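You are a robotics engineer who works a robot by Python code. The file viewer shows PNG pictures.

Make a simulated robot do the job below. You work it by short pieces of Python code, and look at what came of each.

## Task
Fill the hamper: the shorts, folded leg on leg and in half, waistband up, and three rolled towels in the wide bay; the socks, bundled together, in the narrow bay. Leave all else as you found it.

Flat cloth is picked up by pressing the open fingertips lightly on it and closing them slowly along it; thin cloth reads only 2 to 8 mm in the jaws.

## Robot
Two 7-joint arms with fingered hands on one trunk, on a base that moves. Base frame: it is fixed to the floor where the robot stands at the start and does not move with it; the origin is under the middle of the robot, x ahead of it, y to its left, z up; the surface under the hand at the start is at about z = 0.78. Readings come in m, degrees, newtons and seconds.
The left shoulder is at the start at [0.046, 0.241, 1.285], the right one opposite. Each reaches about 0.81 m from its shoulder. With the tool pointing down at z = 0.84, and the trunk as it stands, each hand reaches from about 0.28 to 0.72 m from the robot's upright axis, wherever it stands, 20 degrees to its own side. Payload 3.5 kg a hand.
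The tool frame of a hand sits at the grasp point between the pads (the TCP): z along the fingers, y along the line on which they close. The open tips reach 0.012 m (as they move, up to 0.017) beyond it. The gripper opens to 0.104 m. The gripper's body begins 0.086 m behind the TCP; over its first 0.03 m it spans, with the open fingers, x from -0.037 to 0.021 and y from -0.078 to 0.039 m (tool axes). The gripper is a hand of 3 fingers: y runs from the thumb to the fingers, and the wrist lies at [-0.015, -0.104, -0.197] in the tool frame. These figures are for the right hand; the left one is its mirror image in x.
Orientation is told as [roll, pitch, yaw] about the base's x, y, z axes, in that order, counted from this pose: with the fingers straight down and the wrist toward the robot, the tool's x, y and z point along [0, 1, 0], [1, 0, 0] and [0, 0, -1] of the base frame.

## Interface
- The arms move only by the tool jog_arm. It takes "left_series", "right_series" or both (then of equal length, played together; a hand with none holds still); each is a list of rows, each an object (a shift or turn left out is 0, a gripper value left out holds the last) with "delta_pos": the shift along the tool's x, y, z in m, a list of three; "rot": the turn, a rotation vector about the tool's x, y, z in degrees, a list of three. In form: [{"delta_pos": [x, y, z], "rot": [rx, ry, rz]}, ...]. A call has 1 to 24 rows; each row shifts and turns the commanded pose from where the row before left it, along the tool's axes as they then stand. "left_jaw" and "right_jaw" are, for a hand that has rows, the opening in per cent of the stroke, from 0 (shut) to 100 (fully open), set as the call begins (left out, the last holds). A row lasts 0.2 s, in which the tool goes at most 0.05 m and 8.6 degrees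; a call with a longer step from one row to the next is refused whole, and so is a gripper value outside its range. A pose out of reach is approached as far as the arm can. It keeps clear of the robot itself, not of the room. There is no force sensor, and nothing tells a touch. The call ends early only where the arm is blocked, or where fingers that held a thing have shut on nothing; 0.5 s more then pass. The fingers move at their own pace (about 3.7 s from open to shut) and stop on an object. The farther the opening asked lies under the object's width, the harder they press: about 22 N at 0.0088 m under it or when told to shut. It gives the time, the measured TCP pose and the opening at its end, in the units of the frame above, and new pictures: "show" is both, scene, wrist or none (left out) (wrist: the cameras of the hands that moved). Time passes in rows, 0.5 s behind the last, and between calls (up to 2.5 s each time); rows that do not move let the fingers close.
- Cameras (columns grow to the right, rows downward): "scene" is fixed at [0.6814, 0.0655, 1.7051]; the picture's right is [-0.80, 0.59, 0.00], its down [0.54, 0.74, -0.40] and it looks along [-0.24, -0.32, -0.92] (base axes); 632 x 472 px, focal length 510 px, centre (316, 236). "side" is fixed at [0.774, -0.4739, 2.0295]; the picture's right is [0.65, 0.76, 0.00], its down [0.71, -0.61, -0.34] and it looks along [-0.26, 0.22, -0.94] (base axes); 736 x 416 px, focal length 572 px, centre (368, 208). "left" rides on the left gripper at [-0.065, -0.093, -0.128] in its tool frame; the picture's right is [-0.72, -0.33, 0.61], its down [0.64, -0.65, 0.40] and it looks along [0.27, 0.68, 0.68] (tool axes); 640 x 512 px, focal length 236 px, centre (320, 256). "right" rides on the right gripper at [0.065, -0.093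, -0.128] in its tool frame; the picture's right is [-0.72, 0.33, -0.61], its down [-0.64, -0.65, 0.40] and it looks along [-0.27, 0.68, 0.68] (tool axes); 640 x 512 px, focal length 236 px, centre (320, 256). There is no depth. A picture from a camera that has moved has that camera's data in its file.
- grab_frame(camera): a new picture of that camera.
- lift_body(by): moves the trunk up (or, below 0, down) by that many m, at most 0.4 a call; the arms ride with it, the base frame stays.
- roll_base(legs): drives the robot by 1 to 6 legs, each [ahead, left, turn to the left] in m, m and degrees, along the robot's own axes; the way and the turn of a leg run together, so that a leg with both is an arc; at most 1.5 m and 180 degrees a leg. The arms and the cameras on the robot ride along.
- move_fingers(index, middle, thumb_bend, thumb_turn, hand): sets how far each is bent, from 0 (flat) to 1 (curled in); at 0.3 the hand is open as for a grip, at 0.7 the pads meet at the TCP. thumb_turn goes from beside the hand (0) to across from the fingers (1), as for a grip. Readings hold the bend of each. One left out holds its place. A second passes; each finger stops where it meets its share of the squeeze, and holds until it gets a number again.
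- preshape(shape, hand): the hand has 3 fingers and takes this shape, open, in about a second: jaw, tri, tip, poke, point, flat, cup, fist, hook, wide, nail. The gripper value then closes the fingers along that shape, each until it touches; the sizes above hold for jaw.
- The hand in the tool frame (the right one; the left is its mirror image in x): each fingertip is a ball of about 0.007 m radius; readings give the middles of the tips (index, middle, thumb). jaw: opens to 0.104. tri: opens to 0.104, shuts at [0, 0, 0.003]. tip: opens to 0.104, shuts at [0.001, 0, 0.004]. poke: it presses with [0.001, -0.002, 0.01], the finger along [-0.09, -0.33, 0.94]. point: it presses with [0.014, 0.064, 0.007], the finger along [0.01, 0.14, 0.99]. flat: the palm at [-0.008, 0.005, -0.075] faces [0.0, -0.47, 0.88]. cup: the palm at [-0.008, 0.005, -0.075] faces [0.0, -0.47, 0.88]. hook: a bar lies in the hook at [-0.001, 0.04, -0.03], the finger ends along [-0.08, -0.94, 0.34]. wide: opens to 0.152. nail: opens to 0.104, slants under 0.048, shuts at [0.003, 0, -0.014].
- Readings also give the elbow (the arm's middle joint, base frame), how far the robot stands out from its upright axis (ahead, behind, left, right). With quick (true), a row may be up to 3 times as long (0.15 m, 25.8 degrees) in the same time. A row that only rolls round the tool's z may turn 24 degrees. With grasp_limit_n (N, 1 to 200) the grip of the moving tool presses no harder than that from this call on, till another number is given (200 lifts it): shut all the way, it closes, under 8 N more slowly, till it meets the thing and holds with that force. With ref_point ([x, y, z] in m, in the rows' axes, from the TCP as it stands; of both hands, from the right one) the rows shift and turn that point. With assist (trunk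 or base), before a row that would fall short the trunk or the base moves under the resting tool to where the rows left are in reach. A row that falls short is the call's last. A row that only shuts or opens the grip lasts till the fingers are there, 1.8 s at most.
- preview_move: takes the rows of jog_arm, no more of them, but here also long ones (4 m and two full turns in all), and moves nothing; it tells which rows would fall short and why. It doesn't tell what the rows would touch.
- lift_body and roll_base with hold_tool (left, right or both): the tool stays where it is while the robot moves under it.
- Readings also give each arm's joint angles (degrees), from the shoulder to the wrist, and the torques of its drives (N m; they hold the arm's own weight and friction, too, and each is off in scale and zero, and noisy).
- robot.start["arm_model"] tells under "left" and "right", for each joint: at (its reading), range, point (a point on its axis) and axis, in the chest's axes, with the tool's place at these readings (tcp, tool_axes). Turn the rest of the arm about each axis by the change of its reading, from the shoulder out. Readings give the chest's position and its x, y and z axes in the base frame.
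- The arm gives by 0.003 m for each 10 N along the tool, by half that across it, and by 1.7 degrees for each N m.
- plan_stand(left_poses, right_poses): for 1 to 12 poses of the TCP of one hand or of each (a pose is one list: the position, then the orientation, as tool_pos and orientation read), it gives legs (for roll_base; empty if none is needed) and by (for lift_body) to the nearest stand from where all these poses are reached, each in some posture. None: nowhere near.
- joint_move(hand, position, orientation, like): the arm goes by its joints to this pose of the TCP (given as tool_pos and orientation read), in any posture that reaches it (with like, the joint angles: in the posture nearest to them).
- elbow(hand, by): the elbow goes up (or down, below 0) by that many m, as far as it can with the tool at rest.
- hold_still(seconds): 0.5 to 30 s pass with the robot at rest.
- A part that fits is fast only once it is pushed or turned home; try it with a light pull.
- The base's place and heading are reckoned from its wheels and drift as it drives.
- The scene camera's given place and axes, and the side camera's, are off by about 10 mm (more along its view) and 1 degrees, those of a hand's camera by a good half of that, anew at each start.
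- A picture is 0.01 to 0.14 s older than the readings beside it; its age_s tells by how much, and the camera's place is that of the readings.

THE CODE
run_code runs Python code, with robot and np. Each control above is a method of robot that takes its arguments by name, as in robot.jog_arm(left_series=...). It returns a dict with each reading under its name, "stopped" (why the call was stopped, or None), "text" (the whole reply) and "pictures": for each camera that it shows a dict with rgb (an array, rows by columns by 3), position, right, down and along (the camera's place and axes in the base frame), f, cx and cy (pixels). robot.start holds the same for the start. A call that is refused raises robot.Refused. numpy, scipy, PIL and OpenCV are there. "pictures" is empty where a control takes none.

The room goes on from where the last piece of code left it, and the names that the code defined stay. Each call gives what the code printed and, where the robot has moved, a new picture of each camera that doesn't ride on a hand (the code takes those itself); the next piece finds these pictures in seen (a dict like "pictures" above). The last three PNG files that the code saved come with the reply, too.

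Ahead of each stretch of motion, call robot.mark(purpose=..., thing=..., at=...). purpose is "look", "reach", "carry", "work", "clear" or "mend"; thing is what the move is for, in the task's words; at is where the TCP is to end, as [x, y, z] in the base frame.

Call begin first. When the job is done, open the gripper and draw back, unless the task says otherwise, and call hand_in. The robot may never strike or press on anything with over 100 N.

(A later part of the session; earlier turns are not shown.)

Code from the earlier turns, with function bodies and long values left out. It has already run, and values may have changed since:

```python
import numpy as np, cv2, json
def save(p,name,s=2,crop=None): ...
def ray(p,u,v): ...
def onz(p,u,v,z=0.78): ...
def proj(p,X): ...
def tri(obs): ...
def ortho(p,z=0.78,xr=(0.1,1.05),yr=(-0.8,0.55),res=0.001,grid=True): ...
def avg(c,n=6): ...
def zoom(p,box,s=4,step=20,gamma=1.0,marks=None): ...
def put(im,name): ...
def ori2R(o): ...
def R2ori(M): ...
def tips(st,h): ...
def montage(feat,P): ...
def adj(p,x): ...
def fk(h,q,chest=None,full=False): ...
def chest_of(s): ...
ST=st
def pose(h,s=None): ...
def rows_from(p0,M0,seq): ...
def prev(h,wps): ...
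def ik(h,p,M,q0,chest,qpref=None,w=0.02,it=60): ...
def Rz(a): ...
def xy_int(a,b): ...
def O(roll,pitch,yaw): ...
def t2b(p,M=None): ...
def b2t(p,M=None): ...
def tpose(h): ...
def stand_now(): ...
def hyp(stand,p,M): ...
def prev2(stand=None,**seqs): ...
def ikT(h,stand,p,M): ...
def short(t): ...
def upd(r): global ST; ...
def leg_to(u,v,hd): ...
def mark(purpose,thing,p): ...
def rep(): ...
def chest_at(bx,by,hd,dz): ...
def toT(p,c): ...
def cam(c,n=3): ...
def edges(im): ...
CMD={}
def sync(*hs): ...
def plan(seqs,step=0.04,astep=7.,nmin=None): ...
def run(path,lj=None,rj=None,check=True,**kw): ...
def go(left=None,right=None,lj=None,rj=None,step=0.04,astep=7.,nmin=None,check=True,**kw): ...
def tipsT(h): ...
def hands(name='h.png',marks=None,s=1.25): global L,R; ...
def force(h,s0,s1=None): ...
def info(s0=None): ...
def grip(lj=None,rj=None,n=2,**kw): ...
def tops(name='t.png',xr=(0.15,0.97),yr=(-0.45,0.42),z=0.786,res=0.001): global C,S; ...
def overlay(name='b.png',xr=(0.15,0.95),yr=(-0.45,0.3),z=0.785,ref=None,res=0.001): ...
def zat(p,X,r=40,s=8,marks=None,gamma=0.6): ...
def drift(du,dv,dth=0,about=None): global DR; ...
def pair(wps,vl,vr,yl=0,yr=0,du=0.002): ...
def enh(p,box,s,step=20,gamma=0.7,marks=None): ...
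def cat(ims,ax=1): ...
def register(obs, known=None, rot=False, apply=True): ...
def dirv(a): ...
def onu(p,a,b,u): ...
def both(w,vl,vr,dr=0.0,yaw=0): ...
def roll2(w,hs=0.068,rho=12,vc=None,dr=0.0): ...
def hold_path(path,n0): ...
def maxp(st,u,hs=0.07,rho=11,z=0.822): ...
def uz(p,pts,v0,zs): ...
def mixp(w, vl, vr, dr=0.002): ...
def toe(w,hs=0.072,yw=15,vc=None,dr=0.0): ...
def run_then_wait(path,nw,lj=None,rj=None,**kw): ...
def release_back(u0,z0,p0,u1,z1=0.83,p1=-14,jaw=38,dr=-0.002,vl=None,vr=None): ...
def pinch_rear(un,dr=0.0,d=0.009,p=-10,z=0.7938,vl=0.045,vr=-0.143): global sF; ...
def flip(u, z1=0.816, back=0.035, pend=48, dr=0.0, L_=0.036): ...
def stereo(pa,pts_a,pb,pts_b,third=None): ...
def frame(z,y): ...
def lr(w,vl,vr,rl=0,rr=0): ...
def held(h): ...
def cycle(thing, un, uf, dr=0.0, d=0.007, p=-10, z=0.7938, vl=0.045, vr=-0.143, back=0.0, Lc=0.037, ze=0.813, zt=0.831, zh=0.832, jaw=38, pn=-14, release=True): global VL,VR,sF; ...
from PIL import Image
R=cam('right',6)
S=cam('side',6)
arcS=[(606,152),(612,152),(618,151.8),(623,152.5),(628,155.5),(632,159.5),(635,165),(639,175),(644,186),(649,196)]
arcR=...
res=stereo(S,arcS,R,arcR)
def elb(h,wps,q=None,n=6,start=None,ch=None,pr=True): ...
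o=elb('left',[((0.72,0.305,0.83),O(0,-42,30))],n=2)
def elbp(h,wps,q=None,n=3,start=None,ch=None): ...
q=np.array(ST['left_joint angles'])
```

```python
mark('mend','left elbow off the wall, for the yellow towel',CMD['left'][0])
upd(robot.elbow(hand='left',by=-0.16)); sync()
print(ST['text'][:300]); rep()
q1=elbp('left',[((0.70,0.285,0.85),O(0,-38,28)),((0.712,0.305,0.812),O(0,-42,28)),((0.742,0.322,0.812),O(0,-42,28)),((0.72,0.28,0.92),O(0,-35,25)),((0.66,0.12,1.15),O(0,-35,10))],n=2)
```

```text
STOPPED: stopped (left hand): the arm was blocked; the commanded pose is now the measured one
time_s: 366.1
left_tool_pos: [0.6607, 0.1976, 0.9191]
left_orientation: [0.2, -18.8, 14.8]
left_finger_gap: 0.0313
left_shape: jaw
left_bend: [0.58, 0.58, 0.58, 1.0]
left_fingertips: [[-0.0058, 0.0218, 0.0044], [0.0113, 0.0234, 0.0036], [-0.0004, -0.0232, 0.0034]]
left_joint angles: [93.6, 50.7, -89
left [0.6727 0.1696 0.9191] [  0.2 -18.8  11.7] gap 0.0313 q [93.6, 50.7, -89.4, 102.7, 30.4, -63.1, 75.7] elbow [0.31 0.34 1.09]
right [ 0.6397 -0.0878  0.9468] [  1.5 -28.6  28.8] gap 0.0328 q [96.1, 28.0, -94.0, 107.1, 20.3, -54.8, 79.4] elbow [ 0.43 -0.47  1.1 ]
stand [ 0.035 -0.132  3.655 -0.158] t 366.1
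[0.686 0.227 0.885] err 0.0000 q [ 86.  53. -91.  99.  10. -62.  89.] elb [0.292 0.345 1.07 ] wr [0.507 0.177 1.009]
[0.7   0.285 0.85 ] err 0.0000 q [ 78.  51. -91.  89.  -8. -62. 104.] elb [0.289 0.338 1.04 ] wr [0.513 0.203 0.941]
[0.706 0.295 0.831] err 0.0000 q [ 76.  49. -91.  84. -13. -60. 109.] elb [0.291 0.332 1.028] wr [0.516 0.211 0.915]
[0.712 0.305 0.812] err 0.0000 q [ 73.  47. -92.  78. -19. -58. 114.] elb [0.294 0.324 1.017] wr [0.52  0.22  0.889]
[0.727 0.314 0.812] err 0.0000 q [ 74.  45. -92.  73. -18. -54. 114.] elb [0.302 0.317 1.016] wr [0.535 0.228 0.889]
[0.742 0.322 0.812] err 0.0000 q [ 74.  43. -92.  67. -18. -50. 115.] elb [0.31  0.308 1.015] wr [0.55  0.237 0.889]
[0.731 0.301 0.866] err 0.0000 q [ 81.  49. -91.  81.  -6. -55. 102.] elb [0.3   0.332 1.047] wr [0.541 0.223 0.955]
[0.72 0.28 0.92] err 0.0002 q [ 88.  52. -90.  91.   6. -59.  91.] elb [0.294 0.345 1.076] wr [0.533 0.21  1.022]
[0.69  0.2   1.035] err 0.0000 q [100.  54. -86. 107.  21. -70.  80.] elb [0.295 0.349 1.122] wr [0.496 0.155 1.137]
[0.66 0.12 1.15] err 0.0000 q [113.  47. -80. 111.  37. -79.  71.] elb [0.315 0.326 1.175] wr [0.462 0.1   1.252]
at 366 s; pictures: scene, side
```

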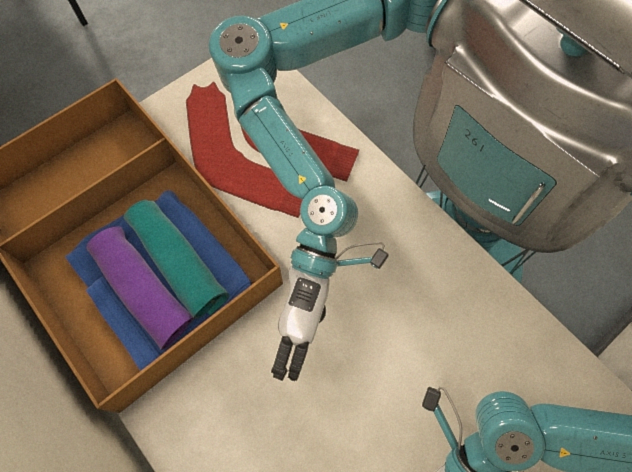

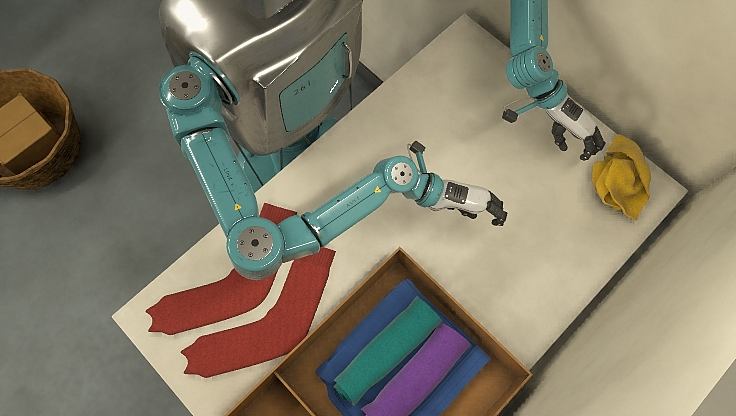

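```python
print(ST['left_joint torques'], ST['right_joint torques'])
def Rz(a):
    a=np.radians(a); return np.array([[np.cos(a),-np.sin(a),0],[np.sin(a),np.cos(a),0],[0,0,1]])
def elbs(h,stand,wps,n=2):
    s0=stand_now()
    Rr_=Rz(stand[2]-s0[2]); o0=np.array([s0[0],s0[1],0]); o1=np.array([stand[0],stand[1],0])
    fw=lambda p: Rr_@(np.array(p)-o0)+o1
    bw=lambda p: Rr_.T@(np.array(p)-o1)+o0
    print('start',np.round(fw(CMD[h][0]),3))
    o=elb(h,[(bw(p),Rr_.T@M) for p,M in wps],None,n)
    for p,q,f,r in o:
        P=[fw(b2t(x,np.eye(3))[0]) for x in r[2]]
        print(np.round(fw(p),3),'err %.4f'%r[1],'q',np.round(q),'elb',np.round(P[3],3),'wr',np.round(P[5],3))
W=[((0.70,0.285,0.85),O(0,-38,32)),((0.712,0.305,0.812),O(0,-42,32)),((0.742,0.322,0.812),O(0,-42,32)),((0.72,0.28,0.92),O(0,-35,28)),((0.66,0.10,1.15),O(0,-35,10))]
for st in [(0.035,-0.21,3.6),(0.035,-0.235,3.6),(0.033,-0.22,-2)]:
    print(st); elbs('left',st,W)
```

```text
[12.23, 1.61, 5.22, 0.82, -0.45, 0.15, 0.05] [14.5, 0.48, 7.17, 0.5, -0.49, 0.2, 0.06]
(0.035, -0.21, 3.6)
start [0.673 0.091 0.919]
[0.686 0.188 0.885] err 0.0000 q [ 86.  56. -91.  97.  11. -58.  89.] elb [0.279 0.277 1.073] wr [0.509 0.131 1.009]
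[0.7   0.285 0.85 ] err 0.0000 q [ 78.  55. -90.  82.  -7. -54. 105.] elb [0.273 0.274 1.045] wr [0.519 0.19  0.941]
[0.706 0.295 0.831] err 0.0000 q [ 75.  53. -90.  76. -13. -52. 110.] elb [0.278 0.266 1.033] wr [0.523 0.198 0.915]
[0.712 0.305 0.812] err 0.0000 q [ 72.  50. -90.  69. -19. -50. 116.] elb [0.284 0.256 1.02 ] wr [0.526 0.207 0.889]
[0.727 0.314 0.812] err 0.0000 q [ 73.  47. -90.  63. -19. -46. 117.] elb [0.295 0.246 1.018] wr [0.541 0.215 0.889]
[0.742 0.322 0.812] err 0.0000 q [ 74.  44. -89.  55. -20. -41. 118.] elb [0.307 0.234 1.015] wr [0.556 0.224 0.889]
[0.731 0.301 0.866] err 0.0000 q [ 80.  52. -89.  72.  -6. -46. 103.] elb [0.288 0.265 1.05 ] wr [0.546 0.212 0.955]
[0.72 0.28 0.92] err 0.0000 q [ 88.  57. -90.  83.   8. -50.  90.] elb [0.276 0.281 1.081] wr [0.537 0.2   1.022]
[0.69  0.19  1.035] err 0.0000 q [101.  61. -87. 104.  23. -61.  77.] elb [0.263 0.293 1.125] wr [0.497 0.14  1.137]
[0.66 0.1  1.15] err 0.0000 q [114.  56. -82. 110.  40. -71.  66.] elb [0.28  0.278 1.172] wr [0.462 0.08  1.252]
(0.035, -0.235, 3.6)
start [0.673 0.066 0.919]
[0.686 0.176 0.885] err 0.0000 q [ 86.  57. -90.  96.  11. -56.  88.] elb [0.274 0.256 1.074] wr [0.509 0.119 1.009]
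[0.7   0.285 0.85 ] err 0.0000 q [ 77.  56. -89.  79.  -8. -50. 105.] elb [0.268 0.253 1.047] wr [0.519 0.19  0.941]
[0.706 0.295 0.831] err 0.0000 q [ 74.  54. -89.  72. -14. -48. 111.] elb [0.273 0.245 1.034] wr [0.523 0.198 0.915]
[0.712 0.305 0.812] err 0.0000 q [ 72.  50. -88.  65. -21. -45. 117.] elb [0.28  0.234 1.02 ] wr [0.526 0.207 0.889]
[0.727 0.314 0.812] err 0.0000 q [ 73.  47. -88.  58. -21. -41. 118.] elb [0.293 0.223 1.017] wr [0.541 0.215 0.889]
[0.742 0.322 0.812] err 0.0001 q [ 73.  44. -88.  50. -23. -36. 120.] elb [0.306 0.208 1.014] wr [0.556 0.224 0.889]
[0.731 0.301 0.866] err 0.0000 q [ 80.  53. -89.  68.  -6. -41. 103.] elb [0.285 0.242 1.051] wr [0.546 0.212 0.955]
[0.72 0.28 0.92] err 0.0000 q [ 88.  58. -90.  80.   8. -45.  89.] elb [0.271 0.26  1.083] wr [0.537 0.2   1.022]
[0.69  0.19  1.035] err 0.0000 q [102.  63. -88. 102.  24. -57.  75.] elb [0.252 0.274 1.126] wr [0.497 0.14  1.137]
[0.66 0.1  1.15] err 0.0000 q [115.  59. -83. 109.  41. -67.  64.] elb [0.265 0.263 1.171] wr [0.462 0.08  1.252]
(0.033, -0.22, -2)
start [0.697 0.017 0.919]
[0.698 0.151 0.885] err 0.0000 q [ 85.  62. -91. 100.  11. -59.  90.] elb [0.299 0.261 1.078] wr [0.519 0.102 1.009]
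[0.7   0.285 0.85 ] err 0.0000 q [ 76.  65. -90.  86.  -8. -54. 109.] elb [0.278 0.27  1.058] wr [0.519 0.19  0.941]
[0.706 0.295 0.831] err 0.0000 q [ 73.  62. -91.  80. -14. -52. 115.] elb [0.284 0.263 1.047] wr [0.523 0.198 0.915]
[0.712 0.305 0.812] err 0.0000 q [ 71.  59. -91.  73. -20. -50. 121.] elb [0.291 0.254 1.033] wr [0.526 0.207 0.889]
[0.727 0.314 0.812] err 0.0000 q [ 72.  57. -91.  67. -20. -47. 121.] elb [0.302 0.245 1.03 ] wr [0.541 0.215 0.889]
[0.742 0.322 0.812] err 0.0000 q [ 72.  54. -90.  60. -20. -43. 122.] elb [0.313 0.235 1.026] wr [0.556 0.224 0.889]
[0.731 0.301 0.866] err 0.0000 q [ 79.  62. -91.  77.  -7. -46. 107.] elb [0.292 0.262 1.062] wr [0.546 0.212 0.955]
[0.72 0.28 0.92] err 0.0000 q [ 87.  67. -91.  87.   7. -49.  93.] elb [0.277 0.277 1.09 ] wr [0.537 0.2   1.022]
[0.69  0.19  1.035] err 0.0000 q [101.  72. -87. 108.  23. -60.  76.] elb [0.26  0.288 1.125] wr [0.497 0.14  1.137]
[0.66 0.1  1.15] err 0.0000 q [114.  66. -80. 115.  41. -71.  64.] elb [0.28  0.274 1.163] wr [0.462 0.08  1.252]
at 366 s; pictures: none, as the robot has not moved
```

```python
print(ST['stands out'])
mark('mend','left elbow off the wall, for the yellow towel',(0.67,0.066,0.919))
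lg=leg_to(0.032,-0.235,3.6); print(lg)
```

```text
[0.7, 0.24, 0.52, 0.42]
[-0.010011083465867423, -0.1024656996993465, -0.05532155789149851]
at 366 s; pictures: none, as the robot has not moved
```

```python
upd(robot.roll_base(legs=[lg])); sync(); print(ST['stopped']); rep()
L=cam('left',4); R=cam('right',4); S=cam('side',4)
Fk={'A':(0.8733,0.2148,0.7897),'C':(0.7206,0.2959,0.7967),'E':(0.7157,0.2584,0.7942),'B':(0.7126,0.35,0.8057)}
print({k:np.round(proj(L,np.array(v)),1) for k,v in Fk.items()})
u0,v0=proj(L,np.array((0.77,0.27,0.81)))[:2]
Image.fromarray(enh(L,(int(u0-70),int(v0-70),int(u0+70),int(v0+70)),6,step=10,gamma=0.9,marks=[np.array(v) for v in Fk.values()])).save('ya.png')
```

```text
None
left [0.6723 0.0609 0.9192] [  0.1 -18.8  11.4] gap 0.0313 q [93.6, 50.7, -89.4, 102.7, 30.4, -63.1, 75.7] elbow [0.31 0.23 1.1 ]
right [ 0.6373 -0.1958  0.9459] [  1.5 -28.5  28.5] gap 0.0328 q [96.0, 28.0, -94.1, 107.1, 20.1, -54.8, 79.5] elbow [ 0.42 -0.57  1.1 ]
stand [ 0.033 -0.24   3.455 -0.158] t 367.9
{'A': array([314.6, 292.8]), 'C': array([267.4, 389.4]), 'E': array([284.5, 386.3]), 'B': array([240.3, 402.6])}
at 368 s; pictures: scene, side, ya.png
```

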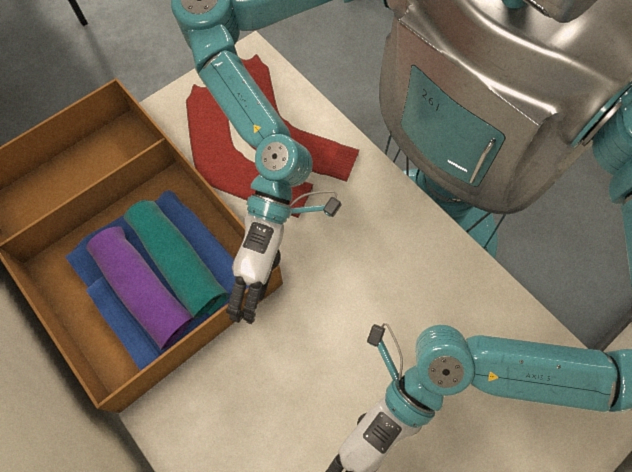

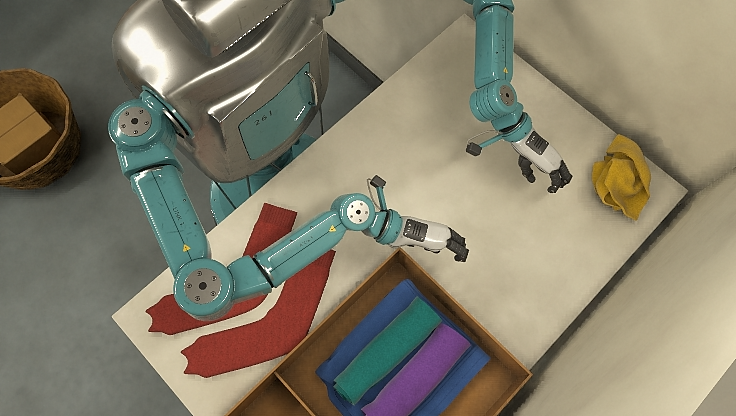

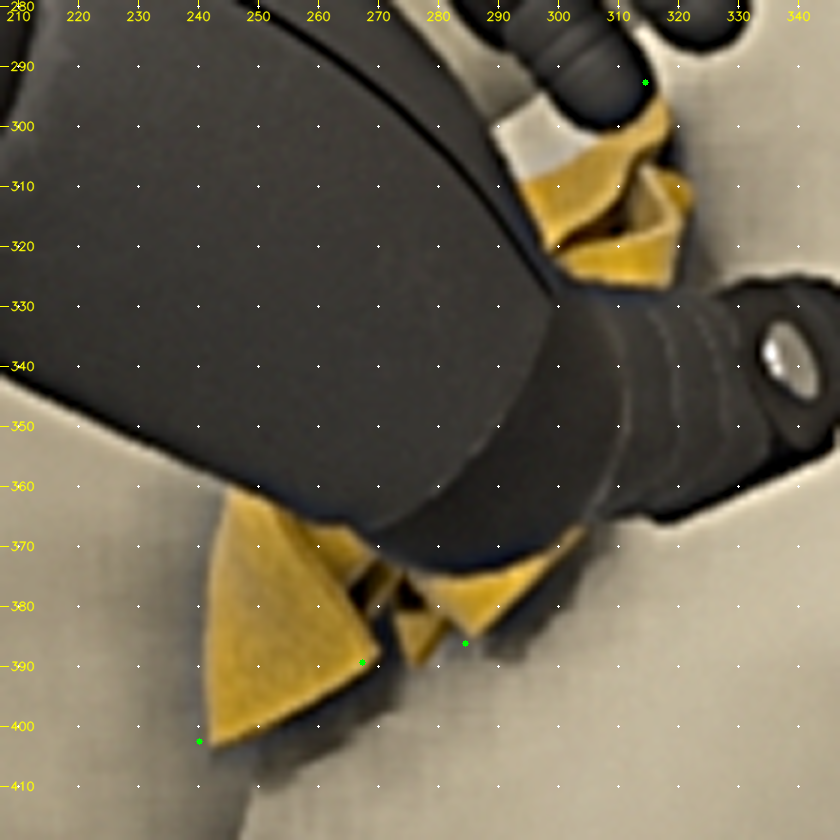

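```python
mark('reach','yellow towel',(0.695,0.305,0.822))
go(left=[((0.685,0.24,0.868),O(0,-34,25)),((0.695,0.303,0.823),O(0,-42,30))],lj=45)
print(ST['stopped']); rep()
L=cam('left',4); R=cam('right',4); S=cam('side',4)
print(tipsT('left'))
mk=[np.array(v) for v in Fk.values()]
Image.fromarray(enh(L,(250,220,430,400),5,step=10,gamma=0.8,marks=mk)).save('ya.png')
u0,v0=proj(R,np.array((0.75,0.28,0.82)))[:2]
Image.fromarray(cat([enh(R,(int(u0-55),int(v0-50),int(u0+55),int(v0+50)),7,step=10,gamma=0.9,marks=mk),enh(S,(570,115,665,215),7,step=10,gamma=0.9,marks=mk)])).save('yb.png')
```

```text
left err mm [-0.1 -0.3 -0.5] ang 0.3 gap 0.0463 at [0.6949 0.3027 0.8225]
None
left [0.6949 0.3027 0.8225] [ -0.1 -41.8  29.9] gap 0.0463 q [70.9, 56.0, -87.0, 72.7, -21.1, -44.9, 116.2] elbow [0.26 0.25 1.03]
right [ 0.6374 -0.1958  0.9461] [  1.4 -28.5  28.5] gap 0.0328 q [96.1, 28.0, -94.1, 107.2, 20.2, -54.8, 79.5] elbow [ 0.42 -0.57  1.1 ]
stand [ 0.033 -0.24   3.455 -0.158] t 369.9
[[0.71996186 0.30978557 0.83894168]
 [0.71180043 0.32458828 0.83996686]
 [0.67655404 0.29202114 0.79896974]]
at 370 s; pictures: scene, side, ya.png, yb.png
```

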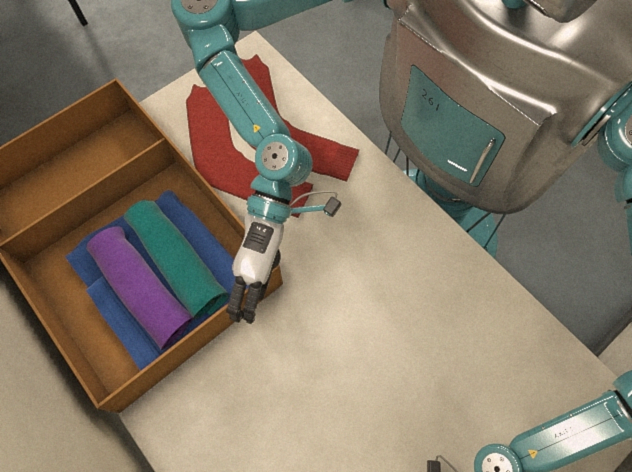

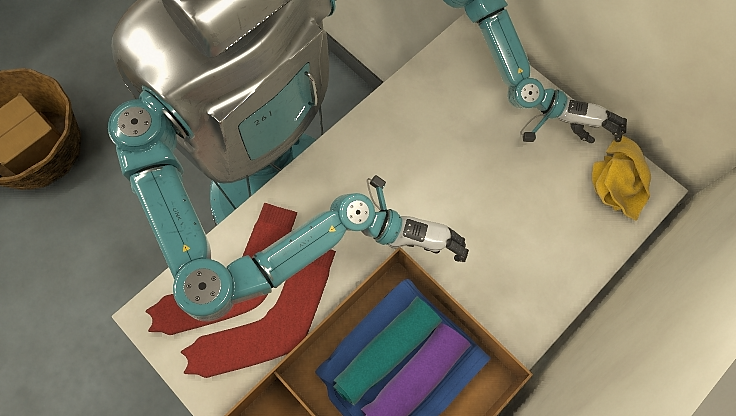

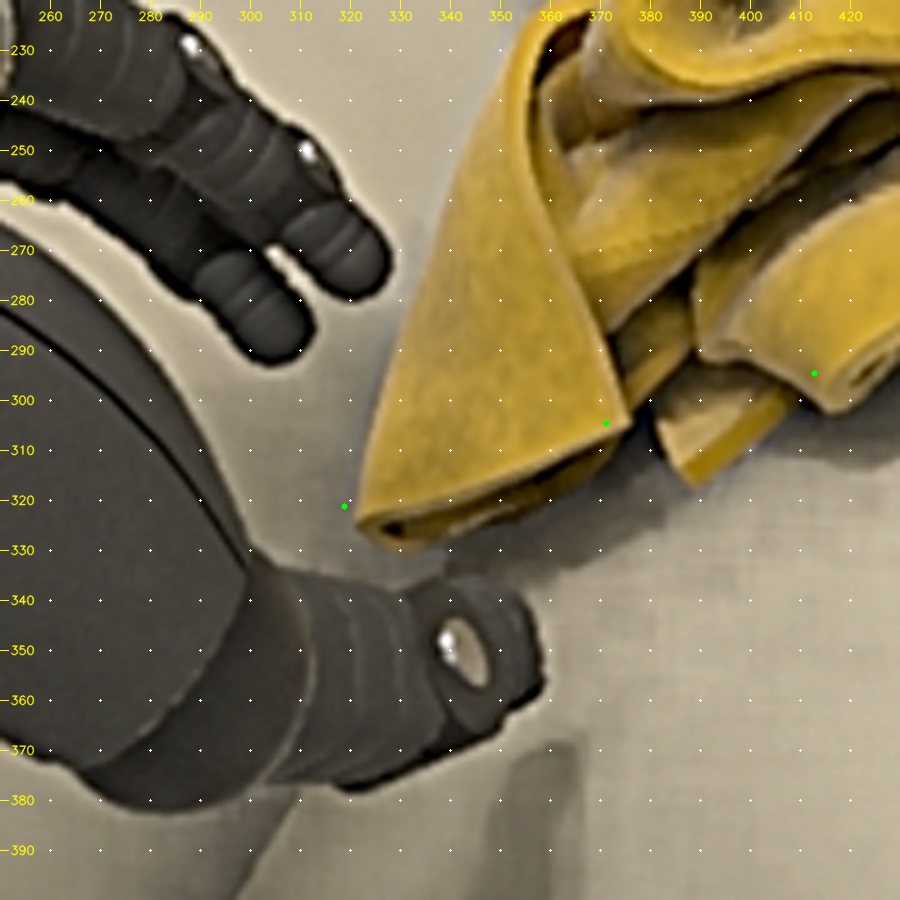

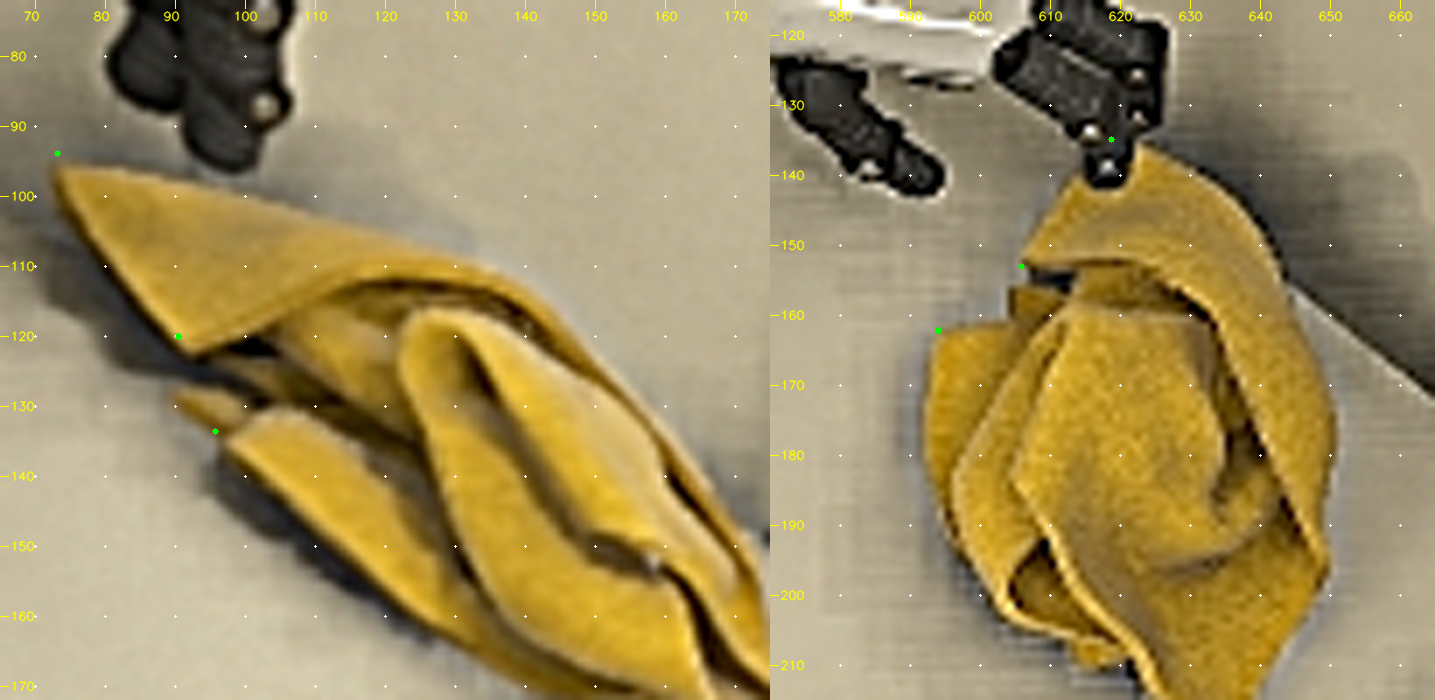

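```python
print('C',tri([(L,376,305),(R,92.5,122.5)]),tri([(L,376,305),(S,606,152)]))
print('B',tri([(L,321.5,324),(R,73,96)]),tri([(L,321.5,324),(S,618.5,134)]))
print('D',tri([(L,389,317),(R,89.5,129)]),tri([(L,389,317),(S,604,156)]))
for z in (0.786,0.792):
    print(z,[np.round(onz(L,*p,z),3) for p in [(332,329.5),(350,324),(362,319),(370,314),(376,303),(388,290)]])
arcL=[(376,305),(372,294),(367,281),(361,267),(357,254),(355.5,242),(357,231)]
arcS=[(606,152),(612,152),(618,151.8),(623,152.5),(628,155.5),(632,159.5),(635,165)]
stereo(L,arcL,S,arcS)
Image.fromarray(enh(L,(310,265,410,345),10,step=10,gamma=0.55)).save('ya.png')
```

```text
C (array([0.72444083, 0.29627923, 0.79332357]), [0.0004, 0.0004]) (array([0.72028394, 0.29568671, 0.79586487]), [0.003, 0.003])
B (array([0.71446138, 0.35275426, 0.80130278]), [0.0002, 0.0002]) (array([0.7119289 , 0.35201691, 0.80286267]), [0.0018, 0.0018])
D (array([0.72329058, 0.29356352, 0.7810747 ]), [0.0005, 0.0005]) (array([0.72254206, 0.2947739 , 0.78135087]), [0.0017, 0.0017])
0.786 [array([0.726, 0.364, 0.786]), array([0.724, 0.335, 0.786]), array([0.725, 0.319, 0.786]), array([0.728, 0.311, 0.786]), array([0.741, 0.311, 0.786]), array([0.755, 0.303, 0.786])]
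0.792 [array([0.716, 0.348, 0.792]), array([0.714, 0.321, 0.792]), array([0.714, 0.307, 0.792]), array([0.717, 0.3  , 0.792]), array([0.729, 0.299, 0.792]), array([0.742, 0.292, 0.792])]
(376, 305) [0.7771 0.3469 0.7659] [0.0, 0.0] 
(372, 294) [0.7744 0.338  0.7804] [0.0, 0.0] 
(367, 281) [0.7702 0.3272 0.7968] [0.0, 0.0] 
(361, 267) [0.765  0.3163 0.8135] [0.0, 0.0] 
(357, 254) [0.7629 0.3078 0.8262] [0.0, 0.0] 
(355.5, 242) [0.7645 0.3012 0.8355] [0.0, 0.0] 
(357, 231) [0.7701 0.2961 0.8418] [0.0, 0.0] 
len 0.095
at 370 s; pictures: ya.png
```

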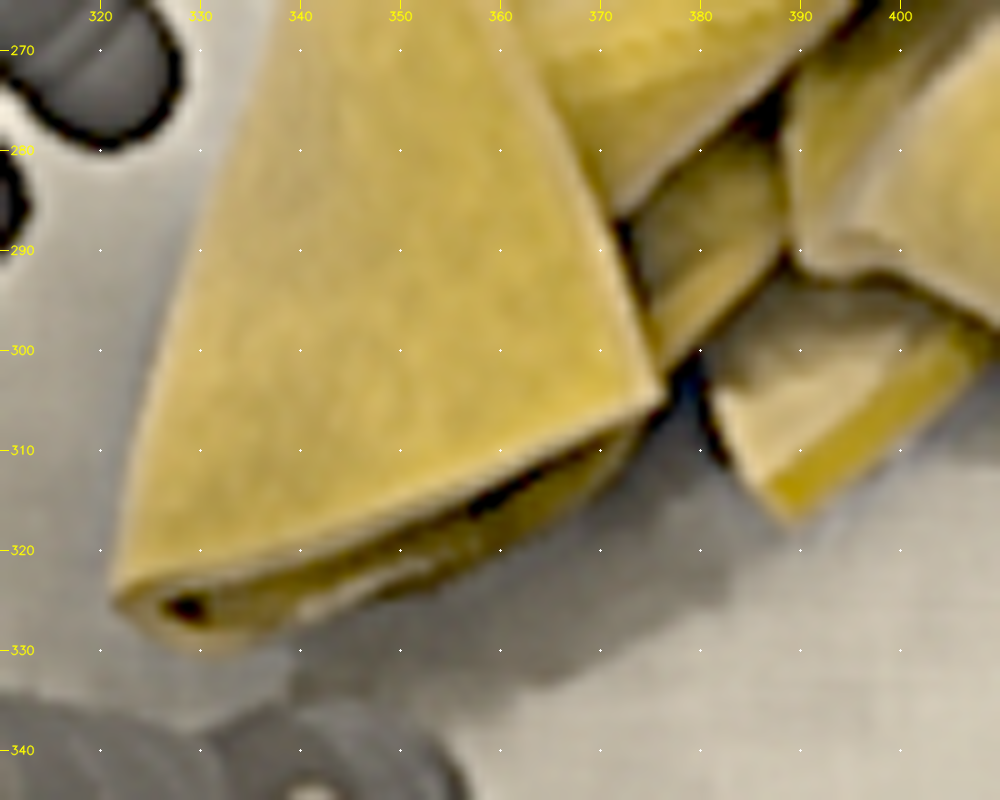

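```python
M=O(0,-42,30)
off=np.array(CMD['left'][0])-tipsT('left')[2]; print(off)
th=[(0.700,0.309,0.7897),(0.7195,0.3185,0.7895),(0.727,0.3215,0.7935),(0.7345,0.3235,0.799)]
mark('reach','yellow towel',np.array(th[-1])+off)
go(left=[(np.array(t)+off,M) for t in th],step=0.008)
print(ST['stopped'],tipsT('left'))
L=cam('left',3); R=cam('right',4); S=cam('side',4)
Image.fromarray(enh(L,(260,220,430,400),5,step=10,gamma=0.7)).save('ya.png')
u0,v0=proj(R,np.array((0.75,0.28,0.82)))[:2]
Image.fromarray(cat([enh(R,(int(u0-65),int(v0-50),int(u0+45),int(v0+50)),7,step=10,gamma=0.9),enh(S,(570,115,665,215),7,step=10,gamma=0.9)])).save('yb.png')
```

```text
[0.01844596 0.01097886 0.02403026]
left err mm [-0.2 -0.  -1. ] ang 0.3 gap 0.0463 at [0.7527 0.3345 0.822 ]
None [[0.77780682 0.34152786 0.83843348]
 [0.76965468 0.35633414 0.83948064]
 [0.73436283 0.32383382 0.79846961]]
at 373 s; pictures: scene, side, ya.png, yb.png
```

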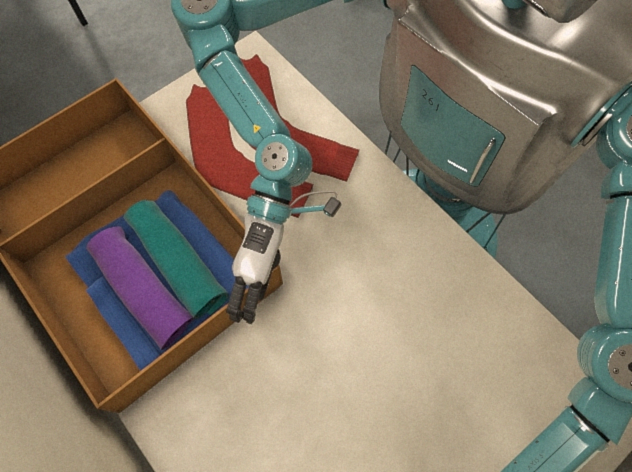

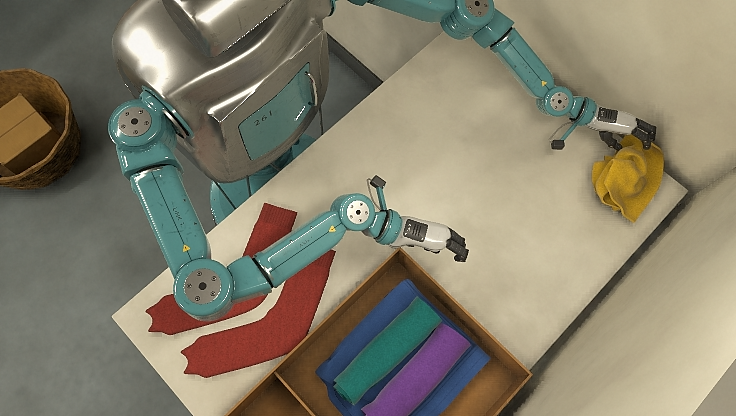

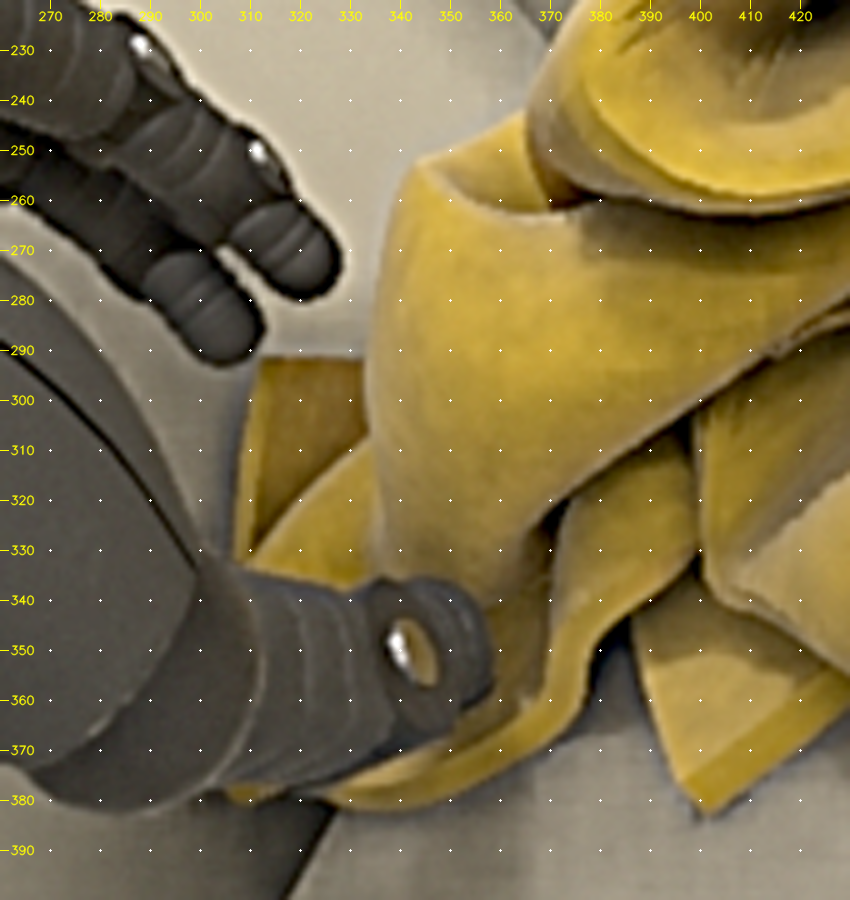

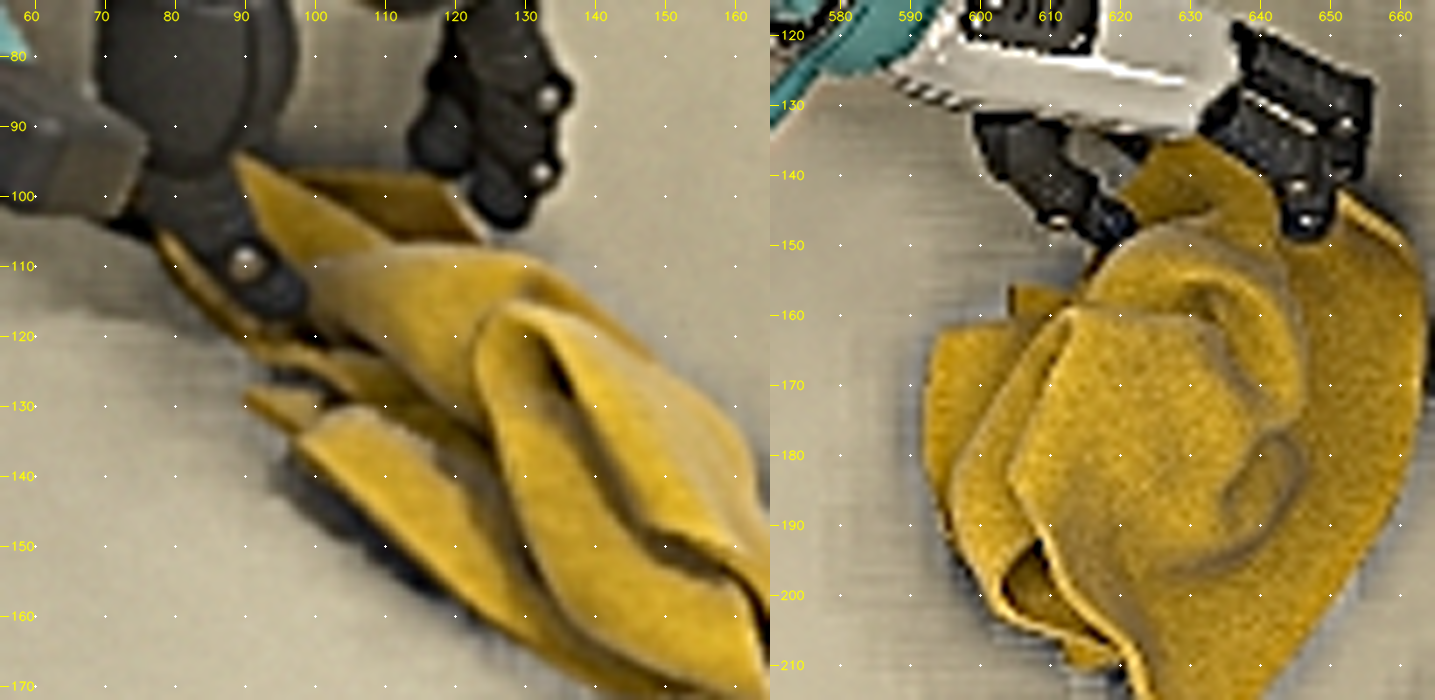

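```python
print('apex',tri([(L,343,252),(R,129,108.5)]),tri([(L,343,252),(S,637,153)]))
print('C',tri([(L,311,291),(R,118,98)]),tri([(L,311,291),(S,651,142)]))
print('B',tri([(R,88.5,94),(S,629,135.5)]))
rS=[(615,157),(618,152),(622,149),(627,147),(632,146),(638,149),(642,154),(645,162),(646,170)]
rL=[(337,335),(336,320),(334,300),(335,280),(338,263),(343,252)]
stereo(L,rL,S,rS)
rR=[(99,110),(105,108),(112,106.5),(120,107),(128,108.5),(135,113),(142,119)]
stereo(R,rR,S,rS)
tops('y0.png',(0.62,0.95),(0.15,0.42),0.81,0.0004)
```

```text
apex (array([0.76145612, 0.29892565, 0.84344723]), [0.0005, 0.0005]) (array([0.77266306, 0.312655  , 0.84293974]), [0.0037, 0.0037])
C (array([0.77536318, 0.36631039, 0.83057217]), [0.0005, 0.0005]) (array([0.77733234, 0.37072726, 0.83065948]), [0.0008, 0.0008])
B (array([0.73183866, 0.35869462, 0.81487904]), [0.0014, 0.0014])
(337, 335) [0.7448 0.3383 0.8024] [0.0, 0.0] 
(336, 320) [0.7423 0.3242 0.814 ] [0.0, 0.0] 
(334, 300) [0.7405 0.31   0.8268] [0.0, 0.0] 
(335, 280) [0.7748 0.3349 0.8279] [0.0, 0.0] 
(338, 263) [0.739  0.2862 0.8432] [0.0001, 0.0001] 
(343, 252) [0.7399 0.2798 0.846 ] [0.0, 0.0] 
len 0.15
(99, 110) [0.7441 0.3359 0.8036] [0.0, 0.0] 
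(105, 108) [0.7409 0.3172 0.8188] [0.0, 0.0] 
(112, 106.5) [0.7398 0.3005 0.833 ] [0.0, 0.0] 
(120, 107) [0.7696 0.3379 0.8255] [0.0, 0.0] 
(128, 108.5) [0.7777 0.331  0.8322] [0.0, 0.0] 
(135, 113) [0.7875 0.3254 0.8323] [0.0, 0.0] 
(142, 119) [0.7987 0.3193 0.8298] [0.0001, 0.0001] 
len 0.132
at 373 s; pictures: y0.png
```

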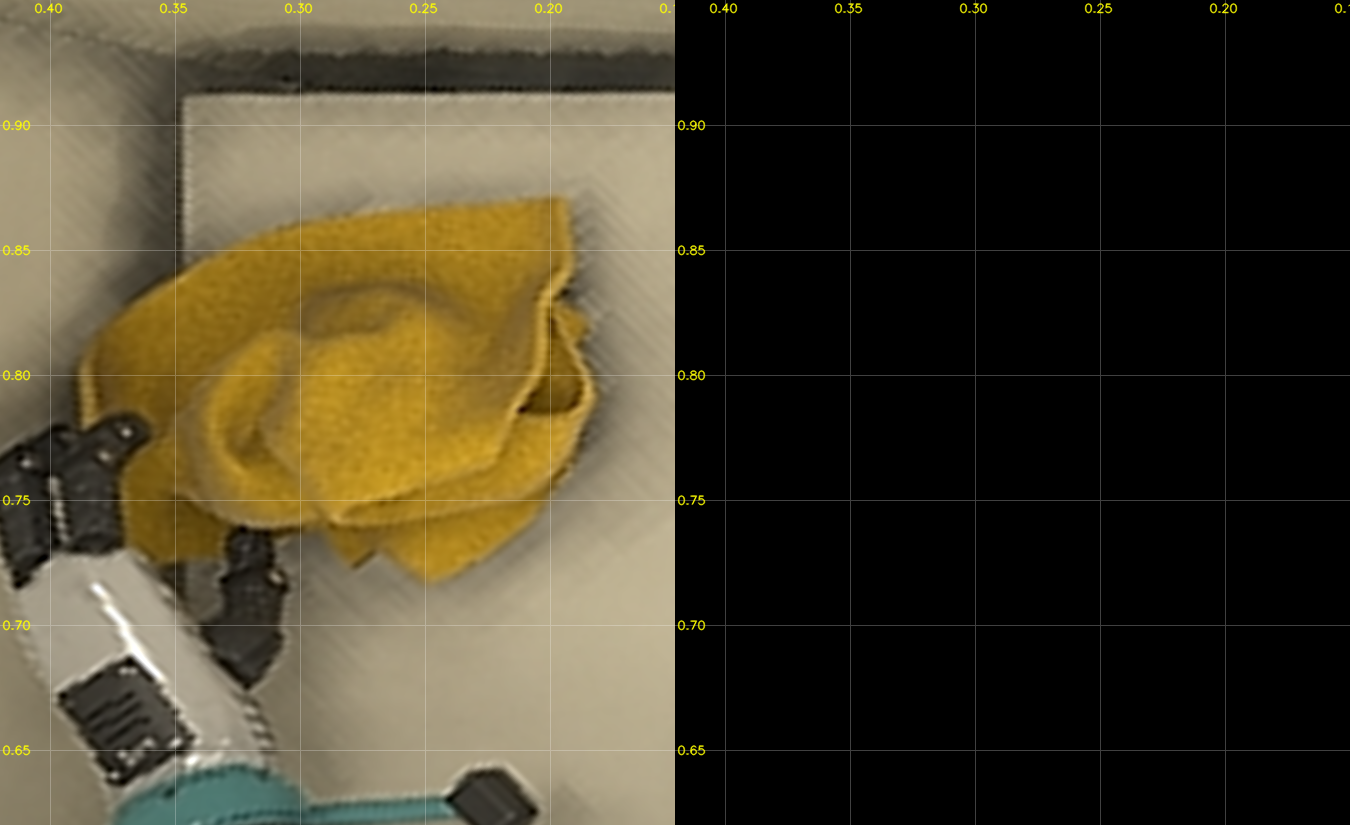

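```python
P=np.array((0.757,0.316,0.8185))
mark('reach','yellow towel',P)
go(left=[((0.753,0.322,0.824),O(0,-38,29)),(P,O(0,-32,28))],step=0.012)
grip(lj=0,n=1)
print(ST['stopped'],held('left'),ST['left_finger_gap'])
L=cam('left',2)
Image.fromarray(enh(L,(240,200,440,400),4,step=20,gamma=0.7)).save('ya.png')
Wp=[((0.735,0.285,0.90),O(0,-32,26)),((0.66,0.12,1.06),O(0,-35,12)),((0.61,-0.045,1.15),O(0,-40,-8))]
elbp('left',Wp,n=3)
```

```text
left err mm [ 0.1  0.3 -1.3] ang 0.1 gap 0.0464 at [0.7571 0.3163 0.8172]
gaps 0.0 0.0328 dt 2.8 z 0.8173 0.9459
None 0.014950000000000001 0.0
[0.75  0.306 0.846] err 0.0000 q [ 83.  47. -92.  55.   7. -30.  94.] elb [0.308 0.221 1.053] wr [0.571 0.23  0.958]
[0.742 0.295 0.873] err 0.0000 q [ 87.  52. -93.  64.  10. -34.  90.] elb [0.296 0.236 1.069] wr [0.563 0.222 0.985]
[0.735 0.285 0.9  ] err 0.0000 q [ 90.  55. -94.  71.  14. -38.  87.] elb [0.286 0.247 1.083] wr [0.555 0.214 1.012]
[0.71  0.23  0.953] err 0.0002 q [ 96.  61. -94.  90.  17. -47.  83.] elb [0.262 0.265 1.105] wr [0.523 0.173 1.062]
[0.685 0.175 1.007] err 0.0002 q [101.  64. -92. 103.  21. -54.  79.] elb [0.25  0.273 1.123] wr [0.492 0.133 1.112]
[0.66 0.12 1.06] err 0.0002 q [107.  64. -90. 113.  28. -61.  75.] elb [0.249 0.273 1.141] wr [0.462 0.093 1.162]
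[0.643 0.065 1.09 ] err 0.0001 q [110.  62. -88. 119.  30. -63.  74.] elb [0.256 0.268 1.151] wr [0.441 0.062 1.186]
[0.627 0.01  1.12 ] err 0.0000 q [113.  59. -86. 123.  34. -64.  73.] elb [0.268 0.259 1.163] wr [0.423 0.03  1.21 ]
[ 0.61  -0.045  1.15 ] err 0.0000 q [117.  54. -84. 125.  37. -65.  73.] elb [0.285 0.244 1.179] wr [ 4.070e-01 -1.000e-03  1.234e+00]
at 376 s; pictures: scene, side, ya.png
```

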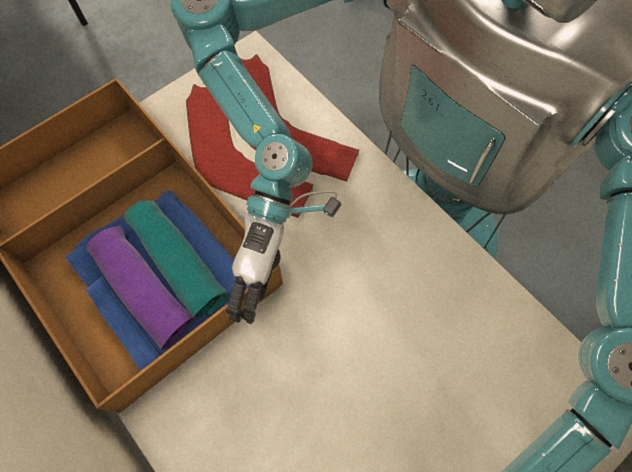

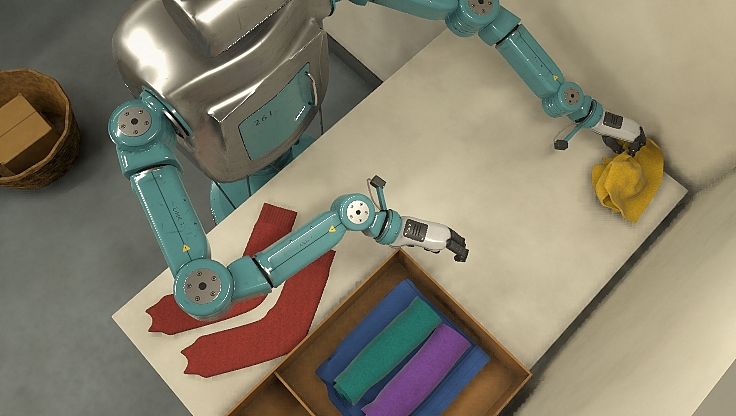

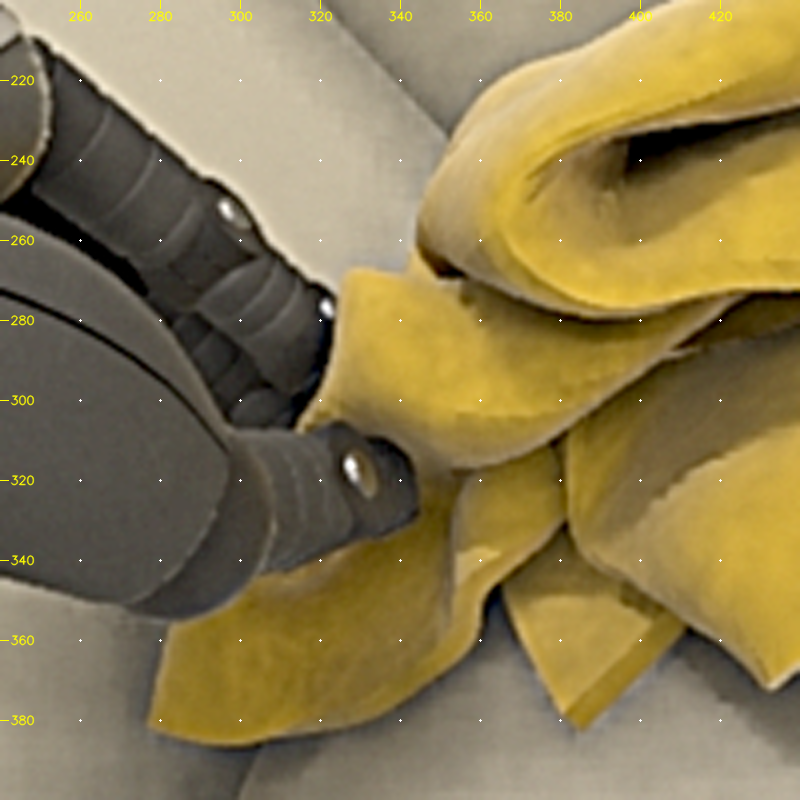

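```python
Wp=[((0.74,0.29,0.90),O(0,-32,26)),((0.70,0.17,1.06),O(0,-35,14)),((0.675,0.03,1.15),O(0,-38,0)),((0.675,-0.03,1.165),O(0,-40,-8))]
elbp('left',Wp,n=1)
mark('carry','yellow towel',Wp[-1][0])
go(left=Wp,step=0.03)
print(ST['stopped'],held('left')); rep()
if not ST['stopped'] and held('left')>0.011:
    mark('carry','yellow towel',(0.565,0.09,1.165))
    upd(robot.roll_base(legs=[leg_to(-0.025,-0.235,14)])); sync(); print(ST['stopped']); rep()
hands('h.png')
```

```text
[0.74 0.29 0.9 ] err 0.0001 q [ 90.  54. -94.  68.  14. -36.  86.] elb [0.29  0.243 1.083] wr [0.56  0.219 1.012]
[0.7  0.17 1.06] err 0.0000 q [109.  62. -92. 100.  30. -52.  71.] elb [0.257 0.268 1.144] wr [0.504 0.137 1.162]
[0.675 0.03  1.15 ] err 0.0000 q [118.  54. -88. 109.  40. -58.  66.] elb [0.285 0.245 1.181] wr [0.471 0.045 1.241]
[ 0.675 -0.03   1.165] err 0.0000 q [118.  49. -87. 109.  40. -55.  66.] elb [0.303 0.228 1.187] wr [0.472 0.014 1.249]
left err mm [-0.8  0.1 -0.6] ang 0.3 gap 0.0 at [ 0.6742 -0.0299  1.1644]
None 0.013649999999999999
left [ 0.6742 -0.0299  1.1644] [ -0.2 -40.2  -7.7] gap 0.0 q [119.7, 49.5, -89.4, 108.9, 39.9, -53.9, 67.8] elbow [0.3  0.23 1.19]
right [ 0.6371 -0.1958  0.9464] [  1.4 -28.5  28.5] gap 0.0328 q [96.1, 28.0, -94.1, 107.1, 20.2, -54.8, 79.5] elbow [ 0.42 -0.57  1.1 ]
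stand [ 0.033 -0.24   3.455 -0.158] t 380.5
None
left [0.5682 0.0892 1.164 ] [  0.  -39.9   2.5] gap 0.0 q [119.9, 49.6, -89.5, 108.8, 40.3, -53.9, 67.4] elbow [0.15 0.28 1.19]
right [ 0.5617 -0.0812  0.9457] [  1.5 -28.5  38.9] gap 0.0328 q [96.1, 28.0, -94.0, 107.2, 20.2, -54.9, 79.5] elbow [ 0.42 -0.49  1.1 ]
stand [-0.029 -0.234 13.655 -0.158] t 382.2
at 383 s; pictures: scene, side, h.png
```

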